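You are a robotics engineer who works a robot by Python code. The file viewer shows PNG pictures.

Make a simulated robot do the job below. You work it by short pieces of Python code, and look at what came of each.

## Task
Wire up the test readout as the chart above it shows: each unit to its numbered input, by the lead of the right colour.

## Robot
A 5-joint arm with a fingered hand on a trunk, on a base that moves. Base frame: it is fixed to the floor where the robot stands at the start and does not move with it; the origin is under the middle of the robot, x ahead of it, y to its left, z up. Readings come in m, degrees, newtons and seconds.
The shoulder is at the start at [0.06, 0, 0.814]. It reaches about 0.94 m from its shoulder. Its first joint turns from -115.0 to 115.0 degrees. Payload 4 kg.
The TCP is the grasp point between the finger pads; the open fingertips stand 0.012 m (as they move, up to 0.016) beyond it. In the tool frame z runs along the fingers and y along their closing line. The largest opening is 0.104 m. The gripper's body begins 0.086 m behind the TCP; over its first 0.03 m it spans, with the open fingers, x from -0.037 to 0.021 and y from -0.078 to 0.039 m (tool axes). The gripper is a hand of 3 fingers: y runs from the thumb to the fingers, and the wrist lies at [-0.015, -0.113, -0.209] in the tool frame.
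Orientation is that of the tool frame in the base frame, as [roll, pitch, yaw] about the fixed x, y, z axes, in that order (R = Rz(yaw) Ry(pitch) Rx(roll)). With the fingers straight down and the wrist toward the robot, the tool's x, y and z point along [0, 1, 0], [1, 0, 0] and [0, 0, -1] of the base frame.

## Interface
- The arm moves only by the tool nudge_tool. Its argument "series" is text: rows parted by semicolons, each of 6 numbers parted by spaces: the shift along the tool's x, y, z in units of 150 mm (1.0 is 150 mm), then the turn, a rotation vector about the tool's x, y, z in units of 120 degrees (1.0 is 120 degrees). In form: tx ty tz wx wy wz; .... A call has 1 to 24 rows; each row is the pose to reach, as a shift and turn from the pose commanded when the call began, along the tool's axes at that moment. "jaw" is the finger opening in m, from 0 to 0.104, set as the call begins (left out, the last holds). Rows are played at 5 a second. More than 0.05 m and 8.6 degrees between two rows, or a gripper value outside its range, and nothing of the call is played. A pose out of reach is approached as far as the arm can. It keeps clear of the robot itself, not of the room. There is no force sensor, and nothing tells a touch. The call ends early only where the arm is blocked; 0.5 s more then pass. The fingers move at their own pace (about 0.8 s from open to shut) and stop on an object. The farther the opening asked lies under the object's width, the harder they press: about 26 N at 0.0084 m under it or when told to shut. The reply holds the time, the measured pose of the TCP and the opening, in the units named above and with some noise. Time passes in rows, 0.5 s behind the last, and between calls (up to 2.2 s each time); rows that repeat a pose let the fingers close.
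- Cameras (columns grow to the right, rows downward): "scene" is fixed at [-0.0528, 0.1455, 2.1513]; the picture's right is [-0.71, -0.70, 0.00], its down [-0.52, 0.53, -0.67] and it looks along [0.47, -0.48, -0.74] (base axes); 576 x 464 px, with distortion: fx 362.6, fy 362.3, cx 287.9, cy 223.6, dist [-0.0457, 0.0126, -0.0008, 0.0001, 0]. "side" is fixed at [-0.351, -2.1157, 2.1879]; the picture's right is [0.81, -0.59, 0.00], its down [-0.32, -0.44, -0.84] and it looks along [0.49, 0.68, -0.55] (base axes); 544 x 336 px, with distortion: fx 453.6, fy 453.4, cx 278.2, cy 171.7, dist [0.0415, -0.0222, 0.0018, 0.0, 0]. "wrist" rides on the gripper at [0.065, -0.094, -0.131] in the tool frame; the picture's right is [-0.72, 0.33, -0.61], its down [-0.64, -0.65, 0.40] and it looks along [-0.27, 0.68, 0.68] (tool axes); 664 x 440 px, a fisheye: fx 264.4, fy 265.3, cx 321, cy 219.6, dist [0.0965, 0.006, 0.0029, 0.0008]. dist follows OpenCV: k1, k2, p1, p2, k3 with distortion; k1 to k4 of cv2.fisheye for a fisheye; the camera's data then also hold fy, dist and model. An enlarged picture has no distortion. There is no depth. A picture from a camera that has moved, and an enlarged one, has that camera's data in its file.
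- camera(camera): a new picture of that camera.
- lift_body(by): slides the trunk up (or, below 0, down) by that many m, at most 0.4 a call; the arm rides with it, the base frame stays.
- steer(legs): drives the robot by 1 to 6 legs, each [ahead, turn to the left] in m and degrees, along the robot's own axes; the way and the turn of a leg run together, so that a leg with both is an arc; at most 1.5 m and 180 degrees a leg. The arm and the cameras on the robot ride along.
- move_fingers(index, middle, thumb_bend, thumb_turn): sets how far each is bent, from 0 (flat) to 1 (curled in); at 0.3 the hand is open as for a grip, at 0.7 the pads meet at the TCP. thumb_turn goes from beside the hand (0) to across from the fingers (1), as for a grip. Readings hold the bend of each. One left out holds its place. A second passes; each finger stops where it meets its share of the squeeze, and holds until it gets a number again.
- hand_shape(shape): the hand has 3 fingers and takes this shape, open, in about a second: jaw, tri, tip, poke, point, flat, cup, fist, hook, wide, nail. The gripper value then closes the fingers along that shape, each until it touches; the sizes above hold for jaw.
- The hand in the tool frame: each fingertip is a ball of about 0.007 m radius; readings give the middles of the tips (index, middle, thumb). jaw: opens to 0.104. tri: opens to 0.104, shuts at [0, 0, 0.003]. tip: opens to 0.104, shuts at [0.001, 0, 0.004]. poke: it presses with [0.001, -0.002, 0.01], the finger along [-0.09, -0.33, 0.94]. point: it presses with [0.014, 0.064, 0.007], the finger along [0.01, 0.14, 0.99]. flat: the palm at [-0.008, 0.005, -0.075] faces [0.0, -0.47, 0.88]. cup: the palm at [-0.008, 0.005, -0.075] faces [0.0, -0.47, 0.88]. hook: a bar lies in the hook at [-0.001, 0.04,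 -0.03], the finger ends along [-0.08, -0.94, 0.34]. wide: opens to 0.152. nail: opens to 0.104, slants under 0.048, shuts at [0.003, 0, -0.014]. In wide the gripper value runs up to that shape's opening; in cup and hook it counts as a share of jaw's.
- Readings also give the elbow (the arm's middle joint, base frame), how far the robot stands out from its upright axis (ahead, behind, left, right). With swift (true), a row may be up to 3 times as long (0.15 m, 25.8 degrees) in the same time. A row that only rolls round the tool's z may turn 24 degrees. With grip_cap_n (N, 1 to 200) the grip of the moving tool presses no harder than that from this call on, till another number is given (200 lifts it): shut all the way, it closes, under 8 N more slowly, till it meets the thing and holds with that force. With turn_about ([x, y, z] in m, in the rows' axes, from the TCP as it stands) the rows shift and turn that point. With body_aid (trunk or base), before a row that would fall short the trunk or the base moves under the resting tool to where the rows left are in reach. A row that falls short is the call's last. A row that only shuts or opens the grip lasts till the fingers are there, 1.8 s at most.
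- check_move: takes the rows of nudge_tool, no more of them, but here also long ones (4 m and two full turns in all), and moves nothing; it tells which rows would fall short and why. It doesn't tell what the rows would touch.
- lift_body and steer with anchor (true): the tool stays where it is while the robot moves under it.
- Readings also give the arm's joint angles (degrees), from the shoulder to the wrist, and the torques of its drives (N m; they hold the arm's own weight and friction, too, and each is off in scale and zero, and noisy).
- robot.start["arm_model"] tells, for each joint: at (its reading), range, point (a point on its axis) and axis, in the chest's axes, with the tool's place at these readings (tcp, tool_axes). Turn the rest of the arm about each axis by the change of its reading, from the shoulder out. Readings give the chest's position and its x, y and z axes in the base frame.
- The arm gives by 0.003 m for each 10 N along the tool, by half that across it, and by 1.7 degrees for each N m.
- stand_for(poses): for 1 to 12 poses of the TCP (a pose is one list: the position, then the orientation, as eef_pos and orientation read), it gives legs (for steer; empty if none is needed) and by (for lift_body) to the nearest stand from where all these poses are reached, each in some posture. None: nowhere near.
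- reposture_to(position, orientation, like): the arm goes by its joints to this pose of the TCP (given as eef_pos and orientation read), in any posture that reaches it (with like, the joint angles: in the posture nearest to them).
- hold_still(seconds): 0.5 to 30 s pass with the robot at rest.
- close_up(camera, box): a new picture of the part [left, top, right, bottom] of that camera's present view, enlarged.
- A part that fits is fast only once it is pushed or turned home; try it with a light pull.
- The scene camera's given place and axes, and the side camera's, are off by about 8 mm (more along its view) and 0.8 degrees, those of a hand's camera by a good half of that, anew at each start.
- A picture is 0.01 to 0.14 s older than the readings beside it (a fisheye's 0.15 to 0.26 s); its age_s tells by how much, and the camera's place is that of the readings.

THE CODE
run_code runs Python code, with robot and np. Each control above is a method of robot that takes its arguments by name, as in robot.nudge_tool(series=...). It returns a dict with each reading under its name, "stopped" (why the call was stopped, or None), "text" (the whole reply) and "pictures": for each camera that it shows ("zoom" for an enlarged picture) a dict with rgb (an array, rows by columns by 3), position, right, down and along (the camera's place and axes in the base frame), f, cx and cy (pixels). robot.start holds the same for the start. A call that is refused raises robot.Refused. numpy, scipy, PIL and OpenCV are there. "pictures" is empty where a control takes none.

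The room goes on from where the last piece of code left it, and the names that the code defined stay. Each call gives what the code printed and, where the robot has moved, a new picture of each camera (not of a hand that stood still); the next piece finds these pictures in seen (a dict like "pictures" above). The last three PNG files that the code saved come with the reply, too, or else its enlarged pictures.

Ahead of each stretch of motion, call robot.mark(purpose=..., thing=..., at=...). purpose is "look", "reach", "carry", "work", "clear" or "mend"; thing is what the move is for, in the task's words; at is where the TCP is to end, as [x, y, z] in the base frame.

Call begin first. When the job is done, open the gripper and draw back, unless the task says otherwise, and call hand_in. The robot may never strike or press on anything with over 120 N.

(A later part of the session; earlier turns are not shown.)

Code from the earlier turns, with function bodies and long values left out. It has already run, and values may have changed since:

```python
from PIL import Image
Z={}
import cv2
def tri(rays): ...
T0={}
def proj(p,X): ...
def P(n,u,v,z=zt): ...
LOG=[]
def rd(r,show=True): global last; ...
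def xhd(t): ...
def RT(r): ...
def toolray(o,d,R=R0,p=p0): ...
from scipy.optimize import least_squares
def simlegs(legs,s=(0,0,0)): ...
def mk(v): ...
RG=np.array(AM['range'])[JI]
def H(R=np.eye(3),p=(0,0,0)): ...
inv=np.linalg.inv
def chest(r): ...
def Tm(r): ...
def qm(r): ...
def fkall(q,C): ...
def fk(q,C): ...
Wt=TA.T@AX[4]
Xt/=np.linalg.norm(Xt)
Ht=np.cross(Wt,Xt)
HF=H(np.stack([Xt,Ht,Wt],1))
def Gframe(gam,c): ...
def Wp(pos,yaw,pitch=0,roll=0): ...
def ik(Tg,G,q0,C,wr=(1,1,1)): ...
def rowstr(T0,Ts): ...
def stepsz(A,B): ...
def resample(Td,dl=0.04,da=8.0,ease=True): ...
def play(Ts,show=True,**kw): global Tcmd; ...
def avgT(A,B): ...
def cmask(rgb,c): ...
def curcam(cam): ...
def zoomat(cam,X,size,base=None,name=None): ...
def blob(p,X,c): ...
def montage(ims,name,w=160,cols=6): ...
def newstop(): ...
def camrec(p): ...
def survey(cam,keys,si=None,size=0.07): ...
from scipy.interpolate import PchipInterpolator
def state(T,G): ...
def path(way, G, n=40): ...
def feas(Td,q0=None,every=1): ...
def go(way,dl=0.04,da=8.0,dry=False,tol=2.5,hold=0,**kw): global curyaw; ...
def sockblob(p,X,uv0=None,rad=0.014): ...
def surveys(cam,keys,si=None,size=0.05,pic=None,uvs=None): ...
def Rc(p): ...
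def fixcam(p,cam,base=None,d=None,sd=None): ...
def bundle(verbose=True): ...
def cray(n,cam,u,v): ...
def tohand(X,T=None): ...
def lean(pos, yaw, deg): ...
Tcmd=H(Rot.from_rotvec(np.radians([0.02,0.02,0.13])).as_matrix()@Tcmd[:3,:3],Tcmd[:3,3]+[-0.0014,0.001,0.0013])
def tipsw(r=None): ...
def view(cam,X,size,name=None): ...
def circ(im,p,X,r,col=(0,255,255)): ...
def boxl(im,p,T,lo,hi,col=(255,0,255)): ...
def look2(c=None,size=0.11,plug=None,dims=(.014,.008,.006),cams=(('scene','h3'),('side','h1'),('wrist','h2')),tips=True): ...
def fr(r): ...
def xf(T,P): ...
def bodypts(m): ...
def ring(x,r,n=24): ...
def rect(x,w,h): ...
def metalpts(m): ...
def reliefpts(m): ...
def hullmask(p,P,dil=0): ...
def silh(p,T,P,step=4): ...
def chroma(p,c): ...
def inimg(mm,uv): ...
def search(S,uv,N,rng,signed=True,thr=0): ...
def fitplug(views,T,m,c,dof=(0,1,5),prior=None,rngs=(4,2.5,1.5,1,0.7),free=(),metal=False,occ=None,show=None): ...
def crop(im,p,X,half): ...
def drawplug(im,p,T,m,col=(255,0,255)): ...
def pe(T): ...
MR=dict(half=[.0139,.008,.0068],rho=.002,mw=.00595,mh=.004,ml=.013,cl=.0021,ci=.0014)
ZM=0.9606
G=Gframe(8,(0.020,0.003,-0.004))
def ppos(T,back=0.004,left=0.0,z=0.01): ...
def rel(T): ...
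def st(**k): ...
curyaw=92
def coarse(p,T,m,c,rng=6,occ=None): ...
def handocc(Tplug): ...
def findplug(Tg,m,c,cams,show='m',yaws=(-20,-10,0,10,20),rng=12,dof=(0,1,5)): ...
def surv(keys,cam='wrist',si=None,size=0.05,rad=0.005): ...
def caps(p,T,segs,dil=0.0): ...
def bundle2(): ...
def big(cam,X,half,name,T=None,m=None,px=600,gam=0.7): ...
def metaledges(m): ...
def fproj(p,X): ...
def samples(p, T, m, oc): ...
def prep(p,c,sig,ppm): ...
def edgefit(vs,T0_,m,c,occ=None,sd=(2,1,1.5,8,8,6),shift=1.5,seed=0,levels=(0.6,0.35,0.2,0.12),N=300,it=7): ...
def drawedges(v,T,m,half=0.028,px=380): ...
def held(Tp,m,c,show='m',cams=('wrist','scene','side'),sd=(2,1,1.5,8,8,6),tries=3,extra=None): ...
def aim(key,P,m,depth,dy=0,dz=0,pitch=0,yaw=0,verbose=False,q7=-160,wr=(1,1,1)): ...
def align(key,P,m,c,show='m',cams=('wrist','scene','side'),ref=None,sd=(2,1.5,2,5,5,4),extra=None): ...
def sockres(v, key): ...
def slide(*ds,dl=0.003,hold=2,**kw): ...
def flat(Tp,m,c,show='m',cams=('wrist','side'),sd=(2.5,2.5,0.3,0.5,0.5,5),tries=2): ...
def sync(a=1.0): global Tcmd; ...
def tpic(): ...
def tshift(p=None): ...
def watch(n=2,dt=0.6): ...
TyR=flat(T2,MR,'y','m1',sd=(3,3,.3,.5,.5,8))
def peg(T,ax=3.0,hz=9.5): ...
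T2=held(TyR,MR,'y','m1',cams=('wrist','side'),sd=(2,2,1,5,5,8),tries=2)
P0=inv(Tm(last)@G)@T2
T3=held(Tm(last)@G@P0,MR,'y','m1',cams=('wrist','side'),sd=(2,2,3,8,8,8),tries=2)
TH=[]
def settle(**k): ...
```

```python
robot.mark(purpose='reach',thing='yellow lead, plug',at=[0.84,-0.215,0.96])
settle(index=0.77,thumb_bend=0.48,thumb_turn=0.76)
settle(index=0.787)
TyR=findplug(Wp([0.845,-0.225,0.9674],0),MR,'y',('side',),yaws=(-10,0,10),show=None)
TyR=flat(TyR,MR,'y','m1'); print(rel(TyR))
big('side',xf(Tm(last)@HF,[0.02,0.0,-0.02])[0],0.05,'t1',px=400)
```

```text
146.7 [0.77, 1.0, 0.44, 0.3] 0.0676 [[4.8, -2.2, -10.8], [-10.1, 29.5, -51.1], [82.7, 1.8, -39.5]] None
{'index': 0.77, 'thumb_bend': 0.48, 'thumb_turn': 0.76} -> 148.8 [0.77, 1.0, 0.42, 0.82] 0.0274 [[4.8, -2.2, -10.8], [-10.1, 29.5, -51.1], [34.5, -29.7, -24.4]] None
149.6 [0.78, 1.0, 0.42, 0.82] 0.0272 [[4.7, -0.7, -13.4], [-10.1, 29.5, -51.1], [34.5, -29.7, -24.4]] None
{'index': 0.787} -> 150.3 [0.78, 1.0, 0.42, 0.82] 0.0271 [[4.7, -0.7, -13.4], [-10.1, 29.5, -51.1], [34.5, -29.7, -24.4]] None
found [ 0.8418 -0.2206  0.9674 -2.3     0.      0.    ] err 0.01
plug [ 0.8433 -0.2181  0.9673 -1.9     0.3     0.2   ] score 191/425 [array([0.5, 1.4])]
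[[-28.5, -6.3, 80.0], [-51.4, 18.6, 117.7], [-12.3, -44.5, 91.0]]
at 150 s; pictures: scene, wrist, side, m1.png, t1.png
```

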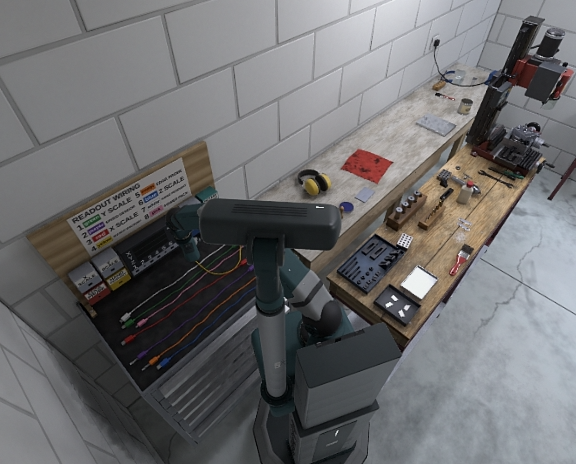

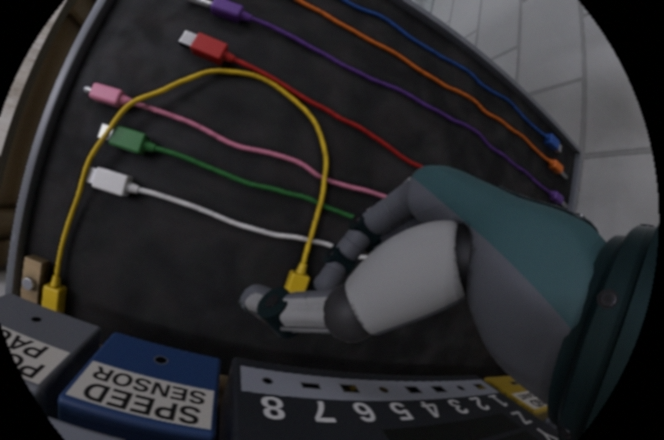

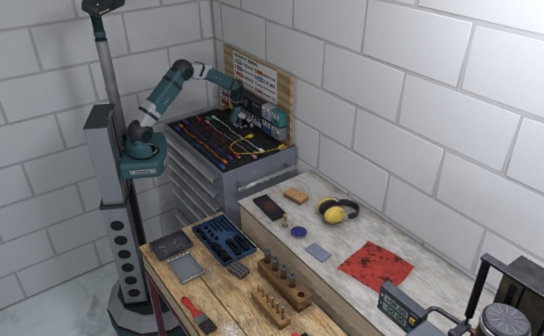

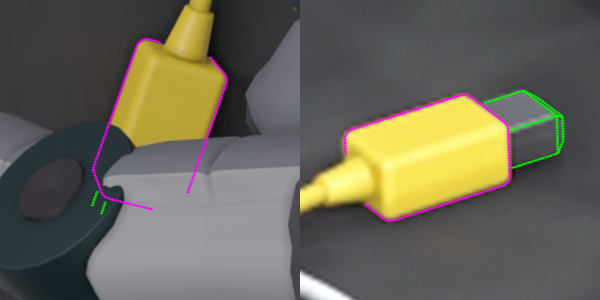

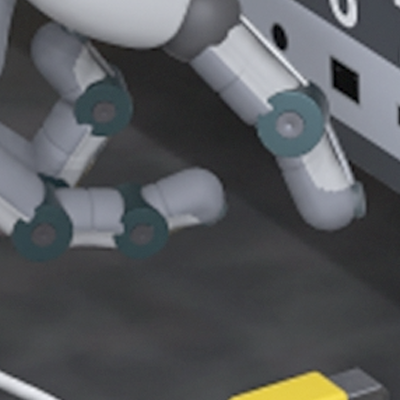

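```python
for cm in ('scene','side','wrist'):
    p=robot.camera(camera=cm)['pictures'][cm]
    Image.fromarray(p['rgb']).resize((p['rgb'].shape[1]*2,p['rgb'].shape[0]*2),Image.BICUBIC).save(cm+'.png')
print(pe(TyR), pe(Tm(last)@G), pe(Tcmd@G), curyaw)
print(np.round(HF,3)); print(Xt,Ht,Wt)
```

```text
[ 0.8433 -0.2181  0.9673 -1.9     0.3     0.2   ] [  0.8055  -0.2363   1.0312 -15.1      0.      -0.    ] [  0.8048  -0.2356   1.0318 -15.       0.       0.    ] 345.0
[[ 1.     0.     0.     0.   ]
 [-0.     0.799  0.602  0.   ]
 [-0.    -0.602  0.799  0.   ]
 [ 0.     0.     0.     1.   ]]
[ 1. -0. -0.] [ 0.      0.7986 -0.6018] [0.     0.6018 0.7986]
at 150 s; pictures: scene.png, side.png, wrist.png
```

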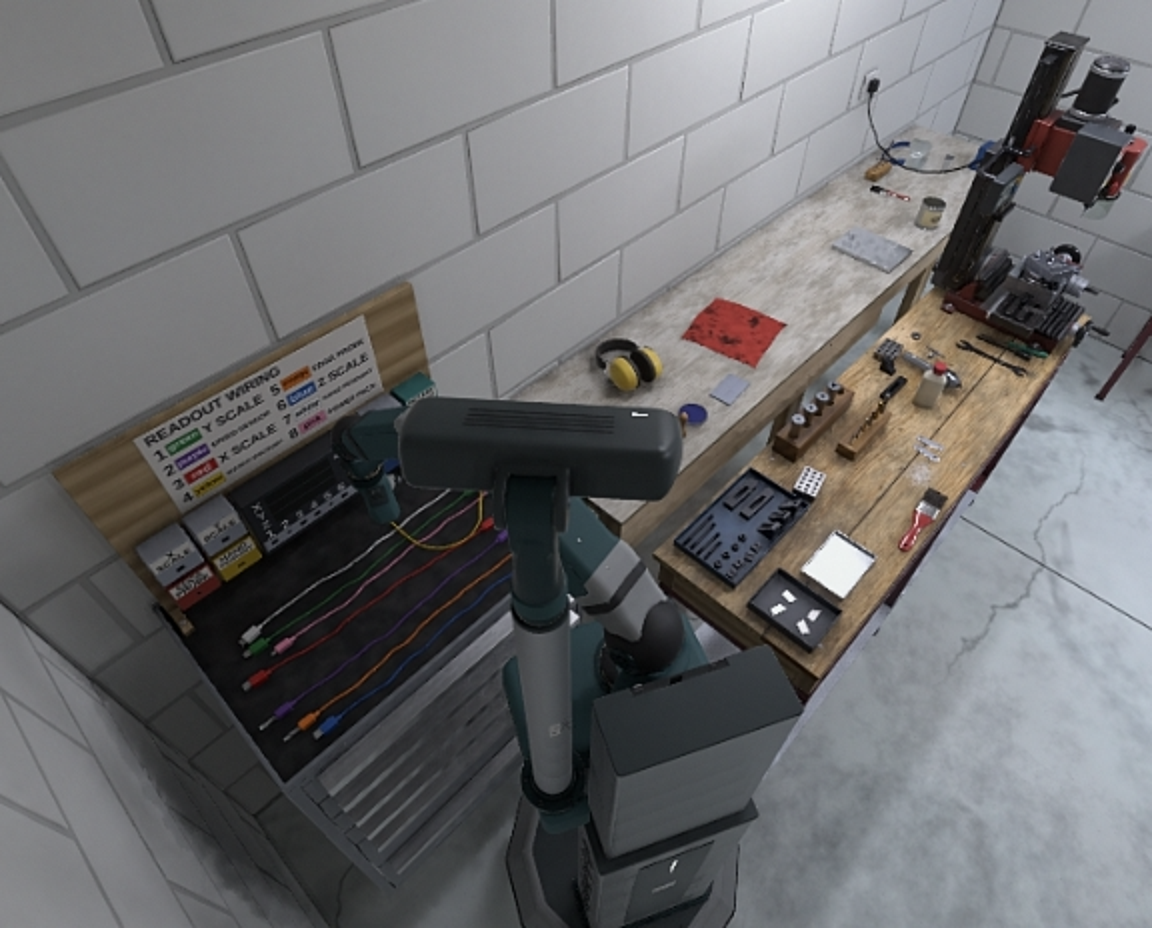

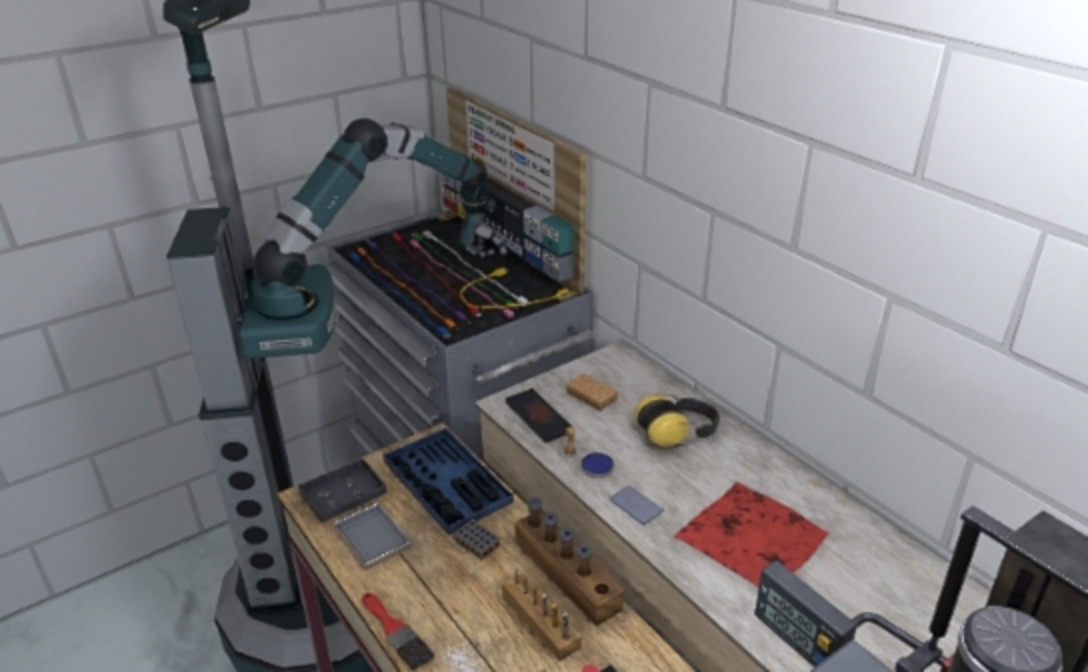

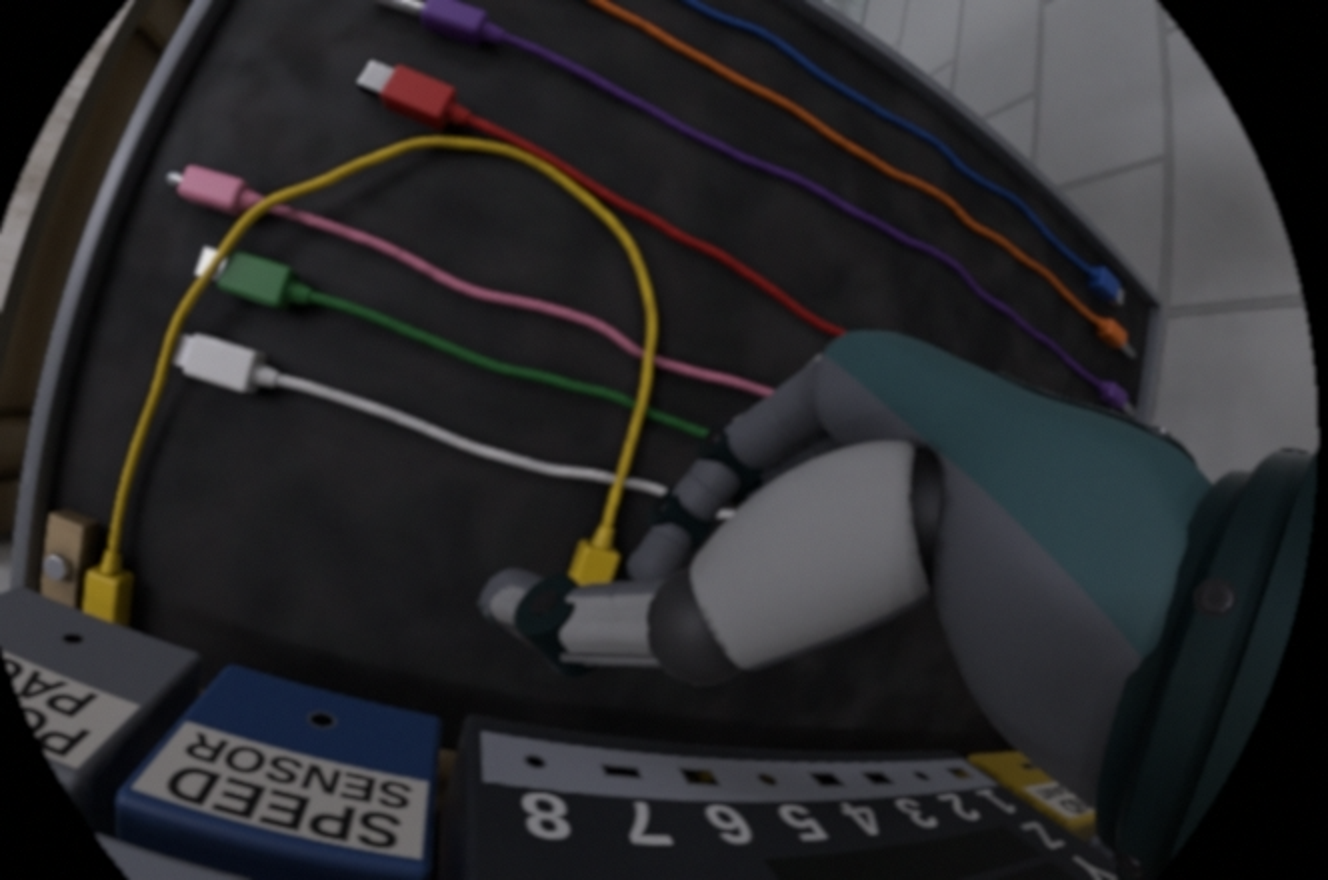

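```python
for i,r in enumerate(LOG):
    if 'fingertips' in r:
        t=np.round(xhd(r['fingertips'])*1000).astype(int)
        print(i,r['time_s'],r['shape'][:3],r['bend'],t[0].tolist(),t[2].tolist(),'z%.0f'%((r['eef_pos'][2]-ZM)*1000))
```

```text
-13] [33, 0, -4] z782
5 20.4 fin [0.78, 1.0, 0.78, 0.83] [5, -1, -13] [33, 0, -4] z157
6 22.4 fin [0.78, 1.0, 0.78, 0.83] [5, -1, -13] [33, 0, -4] z116
7 23.7 fin [0.74, 1.0, 0.74, 0.75] [5, 0, -2] [38, -2, -5] z116
8 26.0 fin [0.74, 1.0, 0.77, 0.68] [5, 0, -2] [50, 3, -9] z66
9 26.9 fin [0.75, 1.0, 0.8, 0.68] [4, -1, -6] [48, 6, -7] z66
10 28.2 fin [0.75, 1.0, 0.8, 0.68] [4, -1, -6] [48, 6, -7] z11
11 29.9 fin [0.75, 1.0, 0.8, 0.68] [4, -1, -6] [48, 6, -7] z3
12 30.5 fin [0.75, 1.0, 0.8, 0.68] [5, -2, -6] [48, 6, -7] z2
13 31.8 fin [0.76, 1.0, 0.76, 0.83] [6, -1, -7] [31, -4, -6] z2
14 32.4 fin [0.74, 1.0, 0.73, 0.82] [4, -2, -4] [33, 1, -4] z2
15 34.6 fin [0.75, 1.0, 0.8, 0.82] [4, -2, -5] [35, 6, -3] z58
16 35.5 fin [0.75, 1.0, 0.73, 0.87] [4, -2, -5] [25, -3, -3] z57
17 36.5 fin [0.75, 1.0, 0.73, 0.86] [4, -2, -5] [25, -3, -3] z57
18 37.8 fin [0.74, 1.0, 0.72, 0.72] [6, -1, -2] [42, -1, -7] z57
19 39.3 fin [0.74, 1.0, 0.78, 0.7] [6, -1, -2] [48, 0, -8] z15
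20 40.4 fin [0.74, 1.0, 0.78, 0.7] [6, -1, -2] [48, 0, -8] z6
21 41.5 fin [0.73, 1.0, 0.67, 0.86] [5, 0, -1] [29, -10, -8] z7
22 42.1 fin [0.74, 1.0, 0.67, 0.85] [4, -1, -2] [29, -7, -7] z7
23 43.0 fin [0.74, 1.0, 0.71, 0.77] [6, -1, -4] [36, -1, -4] z6
24 44.0 fin [0.74, 1.0, 0.79, 0.72] [5, 0, -2] [44, 8, -3] z5
25 45.0 fin [0.74, 1.0, 0.79, 0.75] [5, 0, -2] [39, -2, -5] z5
26 46.3 fin [0.74, 1.0, 0.71, 0.78] [5, 0, -2] [36, -4, -6] z5
27 47.8 fin [0.74, 1.0, 0.75, 0.79] [5, -1, -2] [34, -1, -4] z21
28 48.6 fin [0.75, 1.0, 0.77, 0.75] [5, -1, -5] [39, 1, -5] z20
29 50.2 fin [0.75, 1.0, 0.79, 0.76] [5, -1, -5] [40, 2, -5] z5
30 51.5 fin [0.75, 1.0, 0.75, 0.8] [5, -1, -5] [35, -2, -5] z5
31 52.7 fin [0.75, 1.0, 0.75, 0.77] [5, -2, -6] [39, -5, -7] z4
32 53.9 fin [0.75, 1.0, 0.8, 0.77] [5, -2, -6] [40, 2, -5] z4
33 54.6 fin [0.75, 1.0, 0.81, 0.76] [5, -2, -6] [41, 2, -6] z3
34 55.8 fin [0.75, 1.0, 0.73, 0.79] [6, 0, -6] [35, 0, -5] z3
35 56.3 fin [0.75, 1.0, 0.81, 0.81] [5, -2, -6] [37, 6, -4] z2
36 57.2 fin [0.74, 1.0, 0.7, 0.79] [7, 3, -2] [38, -1, -9] z8
37 58.2 fin [0.75, 1.0, 0.8, 0.78] [6, 0, -5] [40, 2, -5] z8
38 59.0 fin [0.75, 1.0, 0.8, 0.77] [6, 0, -5] [39, 1, -5] z8
39 60.1 fin [0.75, 1.0, 0.8, 0.77] [7, 0, -5] [39, 1, -5] z4
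40 61.3 fin [0.75, 1.0, 0.73, 0.8] [5, -1, -5] [35, 1, -6] z4
41 61.8 fin [0.75, 1.0, 0.74, 0.8] [5, -1, -5] [36, 1, -6] z4
42 62.3 fin [0.75, 1.0, 0.75, 0.8] [5, -1, -5] [36, 1, -6] z4
43 64.2 fin [0.75, 1.0, 0.75, 0.8] [5, -1, -5] [36, 1, -6] z34
44 67.1 fin [0.75, 1.0, 0.75, 0.8] [5, -1, -5] [36, 1, -6] z185
45 69.3 fin [0.75, 1.0, 0.75, 0.8] [5, -1, -5] [37, 3, -5] z221
46 72.4 fin [0.75, 1.0, 0.75, 0.8] [5, -1, -5] [36, 2, -5] z219
47 75.5 fin [0.75, 1.0, 0.75, 0.8] [5, -1, -5] [36, 2, -5] z147
48 76.0 fin [0.75, 1.0, 0.75, 0.8] [5, -1, -5] [36, 2, -5] z148
49 77.6 fin [0.75, 1.0, 0.75, 0.8] [5, -1, -5] [36, 2, -5] z147
50 79.4 fin [0.75, 1.0, 0.76, 0.8] [5, -1, -5] [38, 4, -5] z148
51 80.9 fin [0.75, 1.0, 0.77, 0.78] [5, -1, -5] [38, 4, -5] z145
52 81.8 fin [0.75, 1.0, 0.79, 0.78] [6, -2, -5] [39, 1, -5] z145
53 84.3 fin [0.75, 1.0, 0.8, 0.77] [6, -2, -5] [41, 1, -5] z41
54 86.4 fin [0.75, 1.0, 0.8, 0.77] [6, -2, -5] [41, 1, -5] z4
55 87.7 fin [0.75, 1.0, 0.7, 0.82] [6, 0, -4] [32, -5, -6] z5
56 88.2 fin [0.76, 1.0, 0.76, 0.81] [5, -2, -7] [33, 6, -3] z7
57 88.8 fin [0.78, 1.0, 0.84, 0.84] [3, -3, -13] [35, 9, -2] z7
58 89.3 fin [0.78, 1.0, 0.85, 0.84] [3, -3, -13] [35, 9, -2] z7
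59 89.8 fin [0.78, 1.0, 0.86, 0.84] [3, -3, -13] [35, 9, -2] z7
60 90.3 fin [0.78, 1.0, 0.87, 0.84] [3, -3, -13] [35, 10, -1] z9
61 91.5 fin [0.75, 1.0, 0.76, 0.64] [6, -2, -6] [53, -1, -11] z6
62 92.5 fin [0.75, 1.0, 0.79, 0.7] [6, -1, -6] [47, 4, -7] z5
63 93.1 fin [0.75, 1.0, 0.79, 0.7] [6, -1, -6] [47, 4, -7] z7
64 94.0 fin [0.75, 1.0, 0.81, 0.78] [6, -1, -6] [39, 1, -5] z6
65 94.6 fin [0.75, 1.0, 0.81, 0.78] [6, -1, -6] [39, 1, -5] z6
66 95.9 fin [0.75, 1.0, 0.69, 0.81] [6, 0, -4] [32, -5, -5] z7
67 96.5 fin [0.77, 1.0, 0.77, 0.81] [4, -4, -11] [35, 8, -2] z7
68 97.1 fin [0.72, 1.0, 0.66, 0.8] [5, 2, 2] [36, -10, -10] z8
69 98.3 fin [0.74, 1.0, 0.79, 0.81] [7, 0, -3] [36, 8, -4] z8
70 99.5 fin [0.74, 1.0, 0.8, 0.81] [7, 0, -4] [36, 8, -4] z8
71 100.6 fin [0.74, 1.0, 0.78, 0.69] [5, -1, -3] [47, 1, -7] z8
72 101.6 fin [0.74, 1.0, 0.78, 0.7] [5, -1, -3] [46, 2, -8] z8
73 103.1 fin [0.74, 1.0, 0.78, 0.7] [5, -1, -3] [46, 2, -8] z5
74 104.0 fin [0.74, 1.0, 0.78, 0.77] [5, -1, -3] [40, 2, -5] z5
75 104.6 fin [0.74, 1.0, 0.78, 0.77] [5, -1, -3] [40, 2, -5] z5
76 105.9 fin [0.74, 1.0, 0.73, 0.78] [5, -1, -3] [35, -1, -6] z5
77 106.5 fin [0.74, 1.0, 0.74, 0.78] [5, -1, -3] [36, 3, -4] z5
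78 107.1 fin [0.74, 1.0, 0.8, 0.79] [5, 1, -1] [37, 6, -3] z5
79 108.4 fin [0.74, 0.96, 0.77, 0.8] [5, -1, -3] [35, 3, -5] z5
80 109.0 fin [0.74, 0.96, 0.73, 0.79] [6, -2, -4] [37, 1, -7] z5
81 109.6 fin [0.74, 0.96, 0.79, 0.8] [5, 0, -3] [36, 8, -5] z5
82 110.1 fin [0.74, 0.96, 0.77, 0.81] [5, 0, -3] [35, 1, -4] z5
83 111.3 fin [0.74, 1.0, 0.73, 0.69] [5, 0, -3] [49, -4, -10] z5
84 112.2 fin [0.74, 1.0, 0.75, 0.69] [5, 0, -3] [49, -3, -10] z19
85 113.1 fin [0.74, 1.0, 0.74, 0.8] [5, 0, -3] [34, 0, -4] z19
86 113.7 fin [0.74, 1.0, 0.74, 0.8] [5, 0, -3] [34, 0, -4] z19
87 116.2 fin [0.75, 1.0, 0.77, 0.79] [5, -2, -4] [36, 1, -4] z6
88 116.7 fin [0.74, 1.0, 0.75, 0.79] [5, -1, -4] [37, 3, -6] z6
89 117.2 fin [0.74, 1.0, 0.78, 0.81] [5, 0, -2] [35, 1, -4] z6
90 118.7 fin [0.74, 1.0, 0.75, 0.8] [5, -1, -3] [33, 0, -4] z25
91 119.2 fin [0.74, 1.0, 0.75, 0.79] [5, -1, -3] [32, -1, -3] z25
92 119.7 fin [0.74, 1.0, 0.74, 0.79] [5, -1, -3] [32, -1, -3] z25
93 120.6 fin [0.74, 1.0, 0.76, 0.77] [5, -1, -3] [38, 1, -5] z25
94 121.5 fin [0.74, 1.0, 0.77, 0.78] [5, -1, -3] [35, 0, -3] z25
95 123.6 fin [0.74, 1.0, 0.74, 0.79] [5, -1, -3] [36, 5, -6] z7
96 124.2 fin [0.74, 1.0, 0.77, 0.79] [5, 0, -4] [37, 11, -5] z7
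97 124.8 fin [0.74, 1.0, 0.77, 0.78] [4, -1, -2] [38, 2, -6] z6
98 125.7 fin [0.74, 1.0, 0.74, 0.78] [4, -1, -2] [37, 2, -6] z6
99 126.2 fin [0.74, 1.0, 0.74, 0.78] [4, -1, -2] [37, 3, -6] z7
100 126.7 fin [0.74, 1.0, 0.75, 0.79] [4, -1, -2] [37, 4, -5] z7
101 127.2 fin [0.74, 1.0, 0.75, 0.79] [4, -1, -2] [37, 4, -5] z7
102 128.5 fin [0.74, 1.0, 0.76, 0.79] [4, -1, -2] [37, 4, -5] z27
103 129.0 fin [0.74, 1.0, 0.76, 0.79] [4, -1, -2] [37, 4, -5] z27
104 130.1 fin [0.74, 1.0, 0.76, 0.79] [4, -1, -2] [37, 4, -5] z67
105 131.3 fin [0.75, 1.0, 0.77, 0.79] [5, -2, -6] [38, 7, -5] z67
106 132.0 fin [0.76, 1.0, 0.77, 0.79] [5, -1, -9] [38, 7, -5] z67
107 133.3 fin [0.78, 1.0, 0.87, 0.8] [5, -2, -13] [36, 17, -3] z67
108 134.0 fin [0.79, 1.0, 0.87, 0.8] [5, -2, -15] [36, 17, -3] z67
109 135.1 fin [0.8, 1.0, 0.96, 0.75] [5, -1, -19] [32, 31, 0] z67
110 135.8 fin [0.8, 1.0, 0.97, 0.75] [5, -1, -19] [32, 32, 0] z67
111 136.5 fin [0.8, 1.0, 1.0, 0.75] [5, -1, -19] [29, 40, -4] z67
112 137.8 fin [0.8, 1.0, 0.85, 0.73] [5, -1, -19] [40, 18, -5] z67
113 138.5 fin [0.8, 1.0, 0.85, 0.74] [5, -1, -19] [41, 17, -4] z67
114 139.2 fin [0.8, 1.0, 0.86, 0.75] [5, -1, -19] [40, 15, -4] z67
115 140.4 fin [0.8, 1.0, 0.96, 0.75] [5, -1, -19] [30, 34, -3] z67
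116 141.1 fin [0.8, 1.0, 0.95, 0.71] [5, -1, -19] [33, 34, -3] z67
117 141.8 fin [0.8, 1.0, 0.95, 0.67] [5, -1, -19] [35, 37, -5] z67
118 142.5 fin [0.8, 1.0, 0.95, 0.64] [5, -1, -19] [37, 37, -5] z67
119 143.2 fin [0.8, 1.0, 0.93, 0.53] [5, -1, -19] [38, 38, -6] z67
120 143.9 fin [0.8, 1.0, 0.96, 0.23] [5, -1, -19] [49, 46, -11] z67
121 144.7 fin [0.8, 1.0, 1.0, 0.19] [5, -1, -19] [36, 58, -12] z67
122 145.4 fin [0.8, 1.0, 1.0, 0.19] [5, -1, -19] [36, 58, -13] z67
123 146.7 fin [0.77, 1.0, 0.44, 0.3] [5, -2, -11] [83, 2, -39] z67
124 147.4 fin [0.77, 1.0, 0.42, 0.56] [5, -2, -11] [65, -19, -32] z67
125 148.1 fin [0.77, 1.0, 0.42, 0.82] [5, -2, -11] [34, -31, -24] z67
126 148.8 fin [0.77, 1.0, 0.42, 0.82] [5, -2, -11] [35, -30, -24] z67
127 149.6 fin [0.78, 1.0, 0.42, 0.82] [5, -1, -13] [35, -30, -24] z67
128 150.3 fin [0.78, 1.0, 0.42, 0.82] [5, -1, -13] [35, -30, -24] z67
at 150 s; pictures: none, as the robot has not moved
```

```python
robot.mark(purpose="reach",thing="yellow lead's plug",at=[0.838,-0.215,0.965])
settle(index=1.0,middle=0.767,thumb_bend=0.43,thumb_turn=0.93)
c=(Tm(last)@HF@np.array([0,0.01,-0.03,1]))[:3]
q=big('side',c,0.07,'h1',px=700); q=big('wrist',c,0.07,'h2',px=700); q=big('scene',c,0.07,'h3',px=700)
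```

```text
151.6 [0.87, 0.86, 0.39, 0.98] 0.0276 [[4.8, 3.0, -34.2], [-8.6, 13.5, -31.2], [9.8, -36.9, -24.9]] None
{'index': 1.0, 'middle': 0.767, 'thumb_bend': 0.43, 'thumb_turn': 0.93} -> 154.4 [1.0, 0.76, 0.34, 0.98] 0.0579 [[5.8, 29.6, -49.9], [-9.7, 1.6, -7.7], [10.3, -39.0, -25.0]] None
at 154 s; pictures: scene, wrist, side, h1.png, h2.png, h3.png
```

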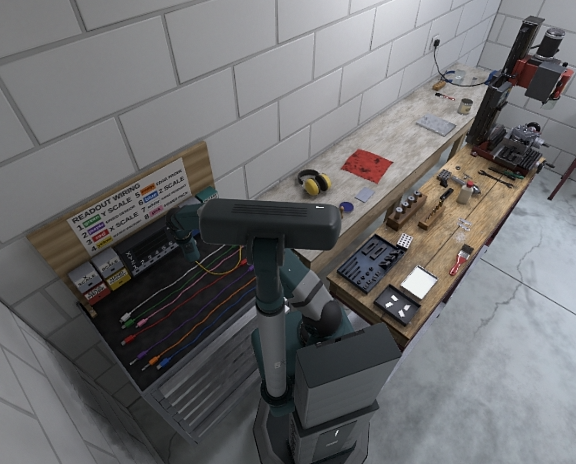

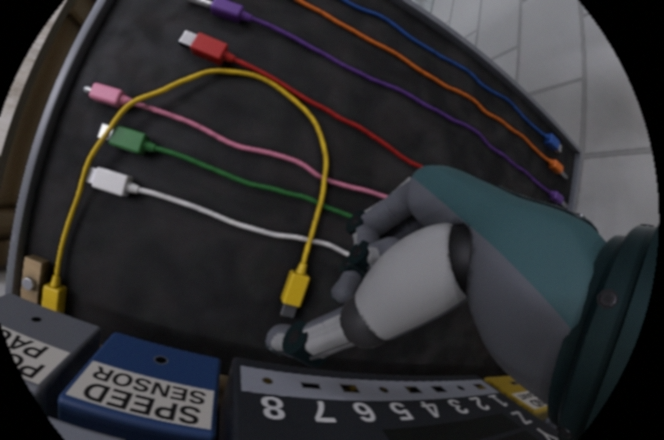

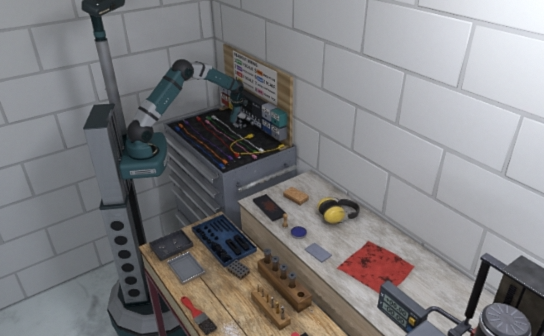

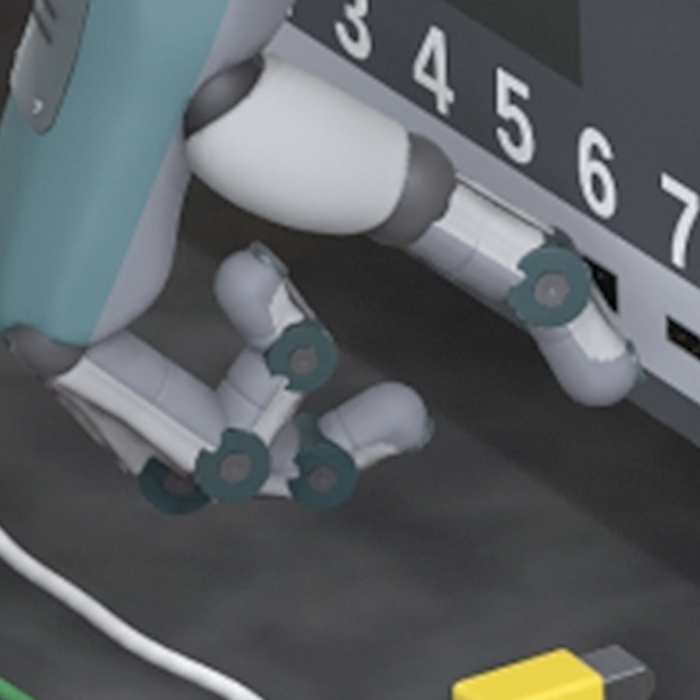

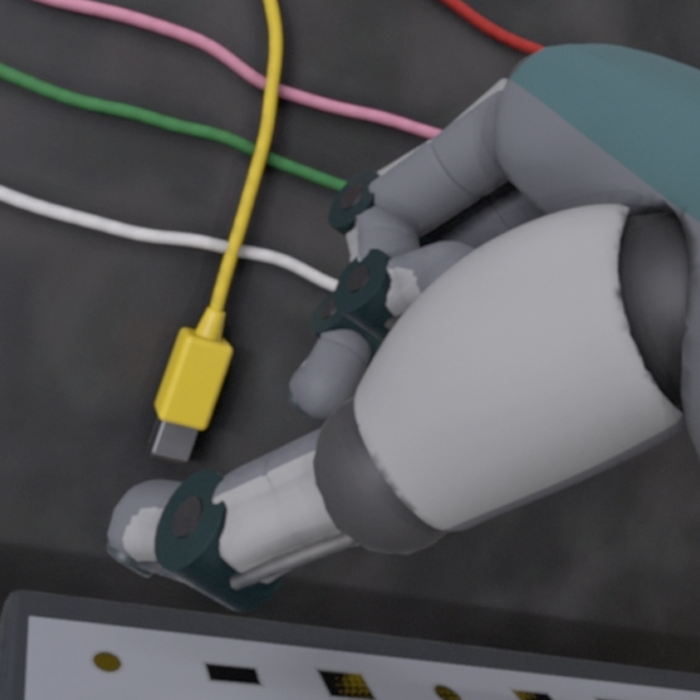

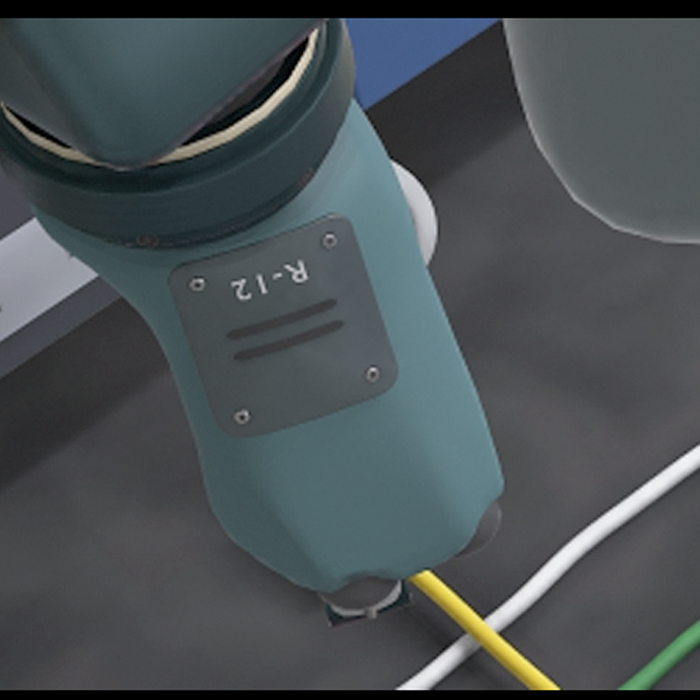

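```python
Th=Tm(last)@HF
def hray(p,u,v,x):
    o=xf(inv(Th),p['position'])[0]; d=Th[:3,:3].T@(np.array(p['along'])+np.array(p['right'])*(u-p['cx'])/p['f']+np.array(p['down'])*(v-p['cy'])/p['f'])
    return np.round((o+d*(x/1000-o[0])/d[0])*1000,1)
s=Z['h1']; w=Z['h2']
print('tips proj side',proj(s,tipsw()),'wrist',proj(w,tipsw()))
print('side: mid tip',hray(s,397,416,-9.7),'DIP',hray(s,323,478,-3),'PIP',hray(s,176,484,-4))
print('side: idx tip',hray(s,247,281,5.8),'DIP',hray(s,302,357,13),'PIP',hray(s,232,466,18))
print('side: thumb tip',hray(s,595,365,10.3),'IP',hray(s,549,288,17),'MCP',hray(s,415,185,8),'base',hray(s,235,95,5))
print('wrist: mid tip',hray(w,319,387,-9.7),'DIP',hray(w,328,310,-3),'idx DIP',hray(w,358,277,13),'PIP',hray(w,349,197,18))
print('wrist: thumb tip',hray(w,147,522,10.3),'IP',hray(w,187,517,17))
def tri2(a,b):
    o=[];d=[]
    for p,(u,v) in((s,a),(w,b)):
        o.append(xf(inv(Th),p['position'])[0]); e=Th[:3,:3].T@(np.array(p['along'])+np.array(p['right'])*(u-p['cx'])/p['f']+np.array(p['down'])*(v-p['cy'])/p['f']); d.append(e/np.linalg.norm(e))
    A=sum(np.eye(3)-np.outer(e,e) for e in d); X=np.linalg.solve(A,sum((np.eye(3)-np.outer(e,e))@q for e,q in zip(d,o)))
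    return np.round(X*1000,1), round(1000*np.linalg.norm(np.cross(X-o[0],d[0])),1)
for n,a,b in(('midtip',(397,416),(319,387)),('midDIP',(323,478),(328,310)),('idxDIP',(302,357),(358,277)),('idxPIP',(232,466),(349,197)),('thtip',(595,365),(147,522)),('thIP',(549,288),(187,517)),('thMCP',(415,185),(395,470)),('thbase',(235,100),(660,300))): print(n,tri2(a,b))
```

```text
tips proj side [[252.5089 283.8164]
 [388.1245 423.3016]
 [601.4264 368.4511]] wrist [[443.6613 273.65  ]
 [316.8182 375.8105]
 [146.5001 512.394 ]]
side: mid tip [-9.7 -0.2 -9.1] DIP [-3.  16.4 -0.5] PIP [-4.  46.  -2.3]
side: idx tip [  5.8  30.7 -50.7] DIP [ 13.   21.5 -36.3] PIP [ 18.   37.4 -16.5]
side: thumb tip [ 10.3 -37.7 -25.9] IP [ 17.  -28.  -47.6] MCP [  8.   -3.5 -68.8] base [  5.   30.8 -91. ]
wrist: mid tip [ -9.7   0.1 -11.7] DIP [-3.  15.2 -4.6] idx DIP [ 13.   20.7 -39.2] PIP [ 18.   34.3 -23. ]
wrist: thumb tip [ 10.3 -39.4 -27.9] IP [ 17.  -27.2 -52.6]
midtip (array([-11.6,  -0.3,  -8.1]), np.float64(0.3))
midDIP (array([-5.8, 15.8,  1. ]), np.float64(0.2))
idxDIP (array([ 11.1,  21.3, -35.3]), np.float64(0.0))
idxPIP (array([ 14.6,  36.6, -14.5]), np.float64(0.4))
thtip (array([  9.6, -38.9, -25.9]), np.float64(1.1))
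thIP (array([ 13.6, -28.9, -45.9]), np.float64(0.3))
thMCP (array([  2.9,  -2.6, -66.6]), np.float64(1.7))
thbase (array([  9.8,  32.5, -93.7]), np.float64(1.5))
at 154 s; pictures: none, as the robot has not moved
```

```python
settle(index=0.77,middle=1.0,thumb_bend=0.45,thumb_turn=0.80)
c=(Tm(last)@HF@np.array([0,0.01,-0.03,1]))[:3]
q=big('side',c,0.07,'h1',px=700); q=big('wrist',c,0.07,'h2',px=700)
print('tips proj side',proj(Z['h1'],tipsw()),'wrist',proj(Z['h2'],tipsw()))
```

```text
155.7 [0.91, 0.91, 0.35, 0.85] 0.0437 [[5.3, 13.8, -40.8], [-10.3, 7.2, -43.6], [28.9, -37.9, -27.5]] None
{'index': 0.77, 'middle': 1.0, 'thumb_bend': 0.45, 'thumb_turn': 0.8} -> 158.5 [0.77, 1.0, 0.4, 0.83] 0.0276 [[5.2, -3.0, -10.3], [-10.2, 28.6, -49.1], [28.7, -34.2, -24.7]] None
tips proj side [[422.5759 442.7984]
 [245.4488 251.2756]
 [594.3056 415.0562]] wrist [[261.5227 356.9919]
 [495.0007 332.4483]
 [ 87.9098 437.4145]]
at 158 s; pictures: scene, wrist, side, h1.png, h2.png
```

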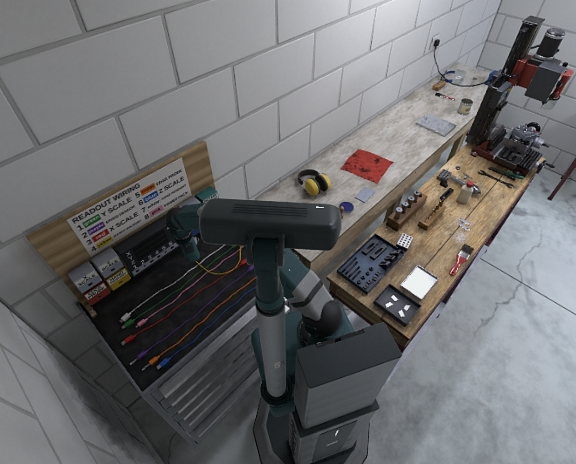

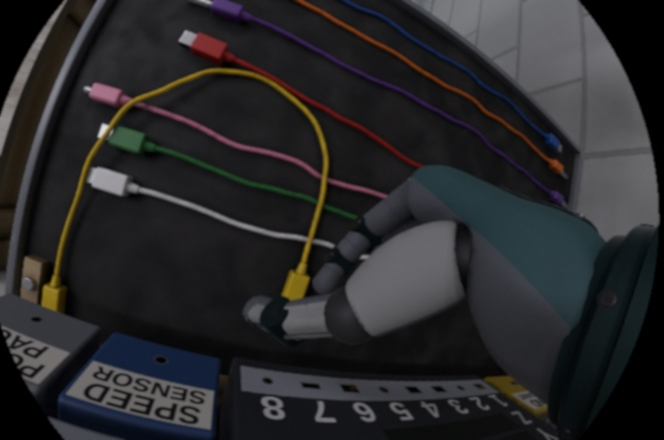

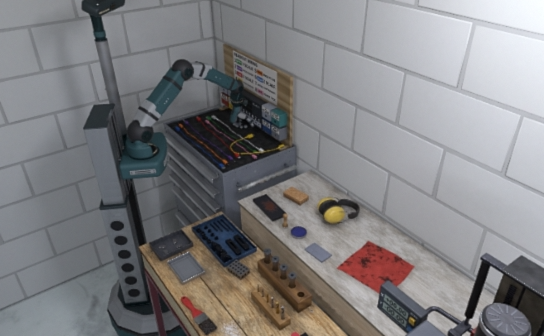

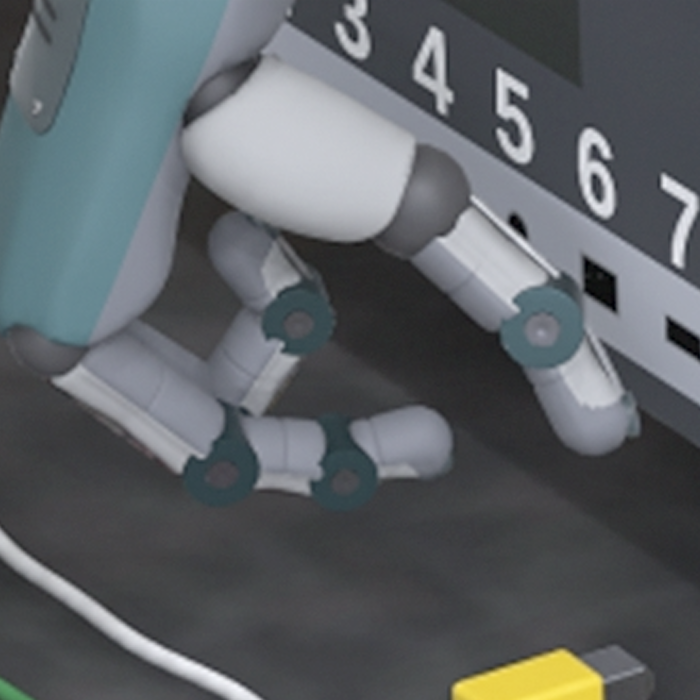

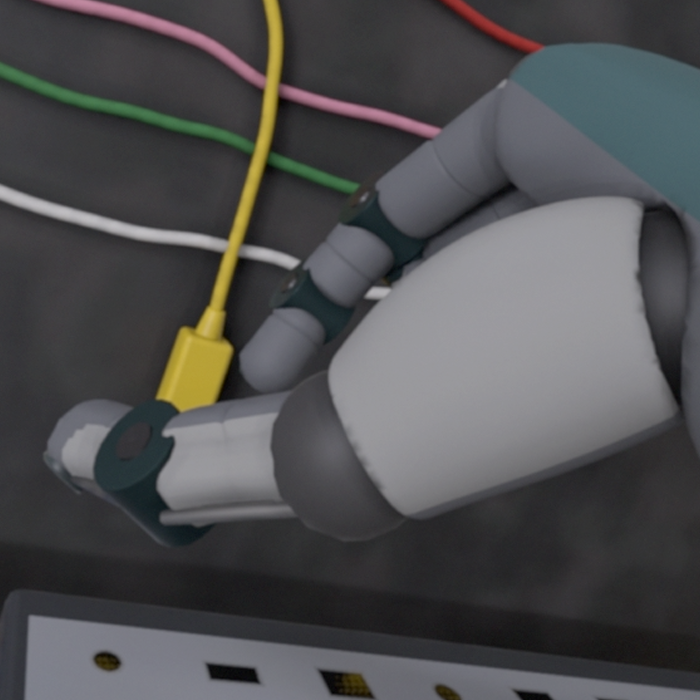

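```python
Th=Tm(last)@HF; s=Z['h1']; w=Z['h2']
for n,a,b in(('idxtip',(419,438),(270,362)),('idxDIP',(345,480),(289,287)),('idxPIP',(221,474),(358,204)),('idxMCP',(45,340),(530,85)),('thtip',(588,417),(88,440)),('thIP',(542,329),(133,441)),('thMCP',(420,200),(345,455)),('thbase',(232,103),(670,300))): print(n,tri2(a,b))
print('midDIP',hray(s,299,324,-4))
```

```text
idxtip (array([  2.8,  -2.7, -10.2]), np.float64(0.0))
idxDIP (array([ 8.7, 13.3, -5.6]), np.float64(0.2))
idxPIP (array([ 10.2,  38. , -10.4]), np.float64(0.7))
idxMCP (array([ 11.1,  70.9, -43.5]), np.float64(1.7))
thtip (array([ 28.3, -33.8, -24.4]), np.float64(0.8))
thIP (array([ 28.8, -24.6, -45. ]), np.float64(0.2))
thMCP (array([ 10.8,  -3.8, -66.9]), np.float64(0.1))
thbase (array([  8.8,  33.5, -92.9]), np.float64(2.1))
midDIP [ -4.   19.4 -34.9]
at 158 s; pictures: none, as the robot has not moved
```

```python
print(RG)
def Ggen(I,Tt,wa,side=1,off=0.0):
    # frame of a plug pinched between index tip I and thumb tip Tt (hand axes, m); side=+1: fingers on the plug's left
    I=np.array(I);Tt=np.array(Tt); l=(I-Tt)/np.linalg.norm(I-Tt); c=I-l*0.015; l=l*side
    n=np.array([0,0,1.])-l*l[2]; s=np.linalg.norm(n); n/=s; a0=np.cross(l,-n); sl=wa/s
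    a=a0*np.sqrt(1-sl**2)+n*sl
    return HF@H(np.stack([a,l,np.cross(a,l)],1),c+a*off)
def ik5(pos,e,j7,G_,q0,Cc):
    def mkq(x): return np.array([x[0],x[1],x[2],e+90-x[1]-x[2],j7])
    s=least_squares(lambda x:((fk(mkq(x),Cc)@G_)[:3,3]-pos)*100,q0[:3],x_scale=57,xtol=1e-10,ftol=1e-10)
    return mkq(s.x),np.linalg.norm(s.fun)/100
def cur5():
    q,_,_=ik(Tcmd@G,G,qm(last),chest(last)); return np.r_[(Tcmd@G)[:3,3],q[1]+q[2]+q[3]-90,q[4]]
def to5(Tg,j7,wr=(1,1,1),Cc=None,verbose=True,G_=None):
    Cc=chest(last) if Cc is None else Cc; G_=G if G_ is None else G_
    w=(Tg@inv(G_)@HF)[:3,2]; q0,_=ik5(Tg[:3,3],np.degrees(np.arcsin(-w[2])),j7,G_,np.array([0,40,80.]),Cc)
    q,e,a=ik(Tg,G_,q0,Cc,wr)
    if verbose: print('q',np.round(q,1),'res r,p,y',np.round(a,1),'mm',np.round(e*1000,1))
    return np.r_[Tg[:3,3],q[1]+q[2]+q[3]-90,q[4]]
def plan5(way,n=25,start=None,Cc=None):
    Cc=chest(last) if Cc is None else Cc; W=np.array([cur5() if start is None else start]+[np.array(w,float) for w in way]); d=np.diff(W,axis=0)
    s=np.r_[0,np.cumsum(np.maximum(np.linalg.norm(d[:,:3],axis=1)/0.04,np.abs(d[:,3:]).max(1)/8)+1e-6)]
    V=PchipInterpolator(s,W)(np.linspace(0,s[-1],n*len(way))); q=qm(last); Q=[];Td=[];we=0
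    for v in V:
        q,e=ik5(v[:3],v[3],v[4],G,q,Cc); Q.append(q); Td.append(fk(q,Cc)); we=max(we,e)
    Q=np.array(Q); ok=we<0.001 and (Q>RG[:,0]+1).all() and (Q<RG[:,1]-1).all()
    return Td,Q,ok,we
def go5(way,dl=0.04,da=8.0,hold=0,dry=False,chk=True,**kw):
    global curyaw
    Td,Q,ok,we=plan5(way)
    cl=clear(Td)
    if dry or not ok: print('ok',ok,'worst mm %.1f'%(we*1000),'qmin',np.round(Q.min(0)),'qmax',np.round(Q.max(0)),'end',pe(Td[-1]@G))
    print('clear mm',cl)
    if dry: return Td
    if not ok: raise RuntimeError('infeasible')
    if chk and min(v[0] for v in cl.values())<-0.5: raise RuntimeError('would touch')
    Td[0]=Tcmd; Ts=resample(Td,dl,da); r=play(Ts+[Ts[-1]]*hold,**kw); curyaw=pe(Tcmd@G)[3]; return r
def fingerjoints(tip,k):
    # planar finger: DIP and PIP from the tip's depth (hand axes, m)
    t=np.array(tip)*1000
    if k==0: ds=[-50,-10.2,2.5,12,38]; D=[(21.3,-35.3),(13.3,-5.6),(18.5,2),(24,4),(52,25)]; P_=[(36.6,-14.5),(38,-10.4),(42,-7),(45,-5),(60,2)]; x=5.5
    else: ds=[-50,-8.1,7,12,38]; D=[(19.4,-34.9),(15.8,1),(20,6),(25,7),(52,25)]; P_=[(37,-11),(45,-2),(46,-2),(48,-2),(60,4)]; x=-10.5
    f=lambda A: np.array([x]+[np.interp(t[2],ds,np.array(A)[:,i]) for i in(0,1)])/1000
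    return f(D),f(P_),np.array([x*1.2,71,-43.5])/1000
def handcaps(t=None):
    t=xhd(last['fingertips']) if t is None else np.array(t); th=t[2]; base=np.array([0.006,0.033,-0.093])
    mcp=base+(th-base)*0.0+np.array([0.2*th[0]-0.001,0,0]); u=th-base; L=np.linalg.norm(u); u/=L
    up=np.array([0,-0.6,-0.8]); up-=u*(up@u); up/=np.linalg.norm(up)
    ip=th-u*0.0205+up*0.0095; mcp=base+u*0.045+up*0.003+np.array([-0.15*th[0],0,0])
    S={'thumbtip':(th,ip,0.008),'thumb2':(ip,mcp,0.0088),'thumb1':(mcp,mcp*0.5+base*0.5,0.0125),'thumb0':(mcp*0.7+base*0.3,base,0.017)}
    for k,nm in((0,'idx'),(1,'mid')):
        D,P_,M=fingerjoints(t[k],k); S[nm+'tip']=(t[k],D,0.007); S[nm+'2']=(D,P_,0.0075); S[nm+'1']=(P_,M,0.0085)
    S['palm']=(np.array([-0.002,0.064,-0.062]),np.array([-0.008,0.045,-0.14]),0.026)
    S['cam']=(np.array([0.068,0.002,-0.159]),np.array([0.03,0.02,-0.17]),0.014)
    return S
def handpts(t=None):
    P_=[];R_=[];N_=[]
    for n,(a,b,r) in handcaps(t).items():
        for f in np.linspace(0,1,5): P_.append(a*(1-f)+b*f); R_.append(r); N_.append(n)
    for d in(-0.147,-0.18,-0.21,-0.24):
        for an in np.arange(16)*np.pi/8: P_.append([-0.015+0.04*np.cos(an),0.0355+0.04*np.sin(an),d]); R_.append(0.003); N_.append('wrist')
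    return np.array(P_),np.array(R_),N_
BOXES={'panel':([0.892,-0.435,1.012],[0.96,0.18,1.162]),'board':([0.938,-0.47,0.9],[1.0,0.22,1.37]),'mat':([0.5,-0.5,0.5],[1.0,0.25,ZM])}
def clear(Td,t=None,boxes=None):
    P_,R_,N_=handpts(t); out={}
    W=np.array([xf(T@HF,P_) for T in Td])
    for n,(lo,hi) in (boxes or BOXES).items():
        lo=np.array(lo);hi=np.array(hi); e=np.maximum(lo-W,W-hi); dd=np.linalg.norm(np.maximum(e,0),axis=2)+np.minimum(e.max(2),0)-R_
        i,j=np.unravel_index(dd.argmin(),dd.shape); out[n]=(round(dd.min()*1000,1),N_[j],int(i))
    return out
def handocc(Tplug):
    Th=Tm(last)@HF; S=handcaps()
    def occ(p):
        dpl=np.linalg.norm(Tplug[:3,3]-p['position']); sg=[]
        for n,(a,b,r) in S.items():
            if n=='cam' and p['cam']=='wrist': continue
            if np.linalg.norm(xf(Th,(a+b)/2)[0]-p['position'])<dpl+0.001: sg.append((a,b,r+0.0006))
        if p['cam']!='wrist': sg.append((np.array([-0.015,0.036,-0.17]),np.array([-0.015,0.036,-0.235]),0.042))
        return caps(p,Th,sg,0.0004)
    return occ
ims=[]
for n in('h1','h2'):
    p=Z[n]; im=p['rgb'].copy(); m_=handocc(Wp([0.9,0,0.9],0))(p); cs,_=cv2.findContours(m_.astype(np.uint8),cv2.RETR_LIST,cv2.CHAIN_APPROX_NONE); cv2.drawContours(im,cs,-1,(255,0,0),1); ims.append(im)
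Image.fromarray(np.hstack(ims)).save('m.png')
I0=xhd(last['fingertips'])[0]; Tt0=np.array([0.0,-0.032,-0.0195])
G=Ggen(I0,Tt0,0.70); print(np.round(inv(HF)@G,3))
Pp=xf(TyR,[-0.004,0,0])[0]; Pp[2]=ZM+0.009
v=to5(Wp(Pp,-2),-90,wr=(2,5,1)); print(v)
tt=[I0,xhd(last['fingertips'])[1],Tt0]
q,_=ik5(v[:3],v[3],v[4],G,qm(last),chest(last)); T=fk(q,chest(last)); print(pe(T@G),clear([T],tt), np.round((xf(T@HF,np.array(tt))-[0,0,ZM])*1000,1))
v=to5(Wp(T0['4']-[0.019,0,0],0),-90,wr=(1,1,1)); q,_=ik5(v[:3],v[3],v[4],G,qm(last),chest(last)); T=fk(q,chest(last)); print(v,pe(T@G),clear([T],tt))
```

```text
[[-112.  112.]
 [ -18.  155.]
 [   2.  147.]
 [-115.  115.]
 [-172.  172.]]
[[-0.708  0.169 -0.686  0.003]
 [-0.096  0.939  0.329 -0.017]
 [ 0.7    0.299 -0.649 -0.015]
 [ 0.     0.     0.     1.   ]]
q [-37.3  44.3 105.8 -19.1 -67.2] res r,p,y [-2.2 -0.1 -9.8] mm [-0.  0. -0.]
[  0.8393  -0.218    0.9696  41.0106 -67.193 ]
[  0.8393  -0.218    0.9696 -11.8     -0.3     -2.2   ] {'panel': (np.float64(32.4), 'mid1', 0), 'board': (np.float64(73.2), 'mid1', 0), 'mat': (np.float64(1.4), 'idxtip', 0)} [[ 842.4 -203.3    8.4]
 [ 826.8 -182.4   53.8]
 [ 836.  -233.5    9.6]]
q [-45.7  42.6  95.2  -7.2 -67.9] res r,p,y [-2.6 -0.8 -2.9] mm [-0.  0. -0.]
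[  0.8732  -0.1126   1.0302  40.5628 -67.8778] [ 0.8732 -0.1126  1.0302 -2.9    -0.9    -2.5   ] {'panel': (np.float64(1.2), 'mid1', 0), 'board': (np.float64(47.2), 'mid1', 0), 'mat': (np.float64(61.9), 'idxtip', 0)}
at 158 s; pictures: m.png
```

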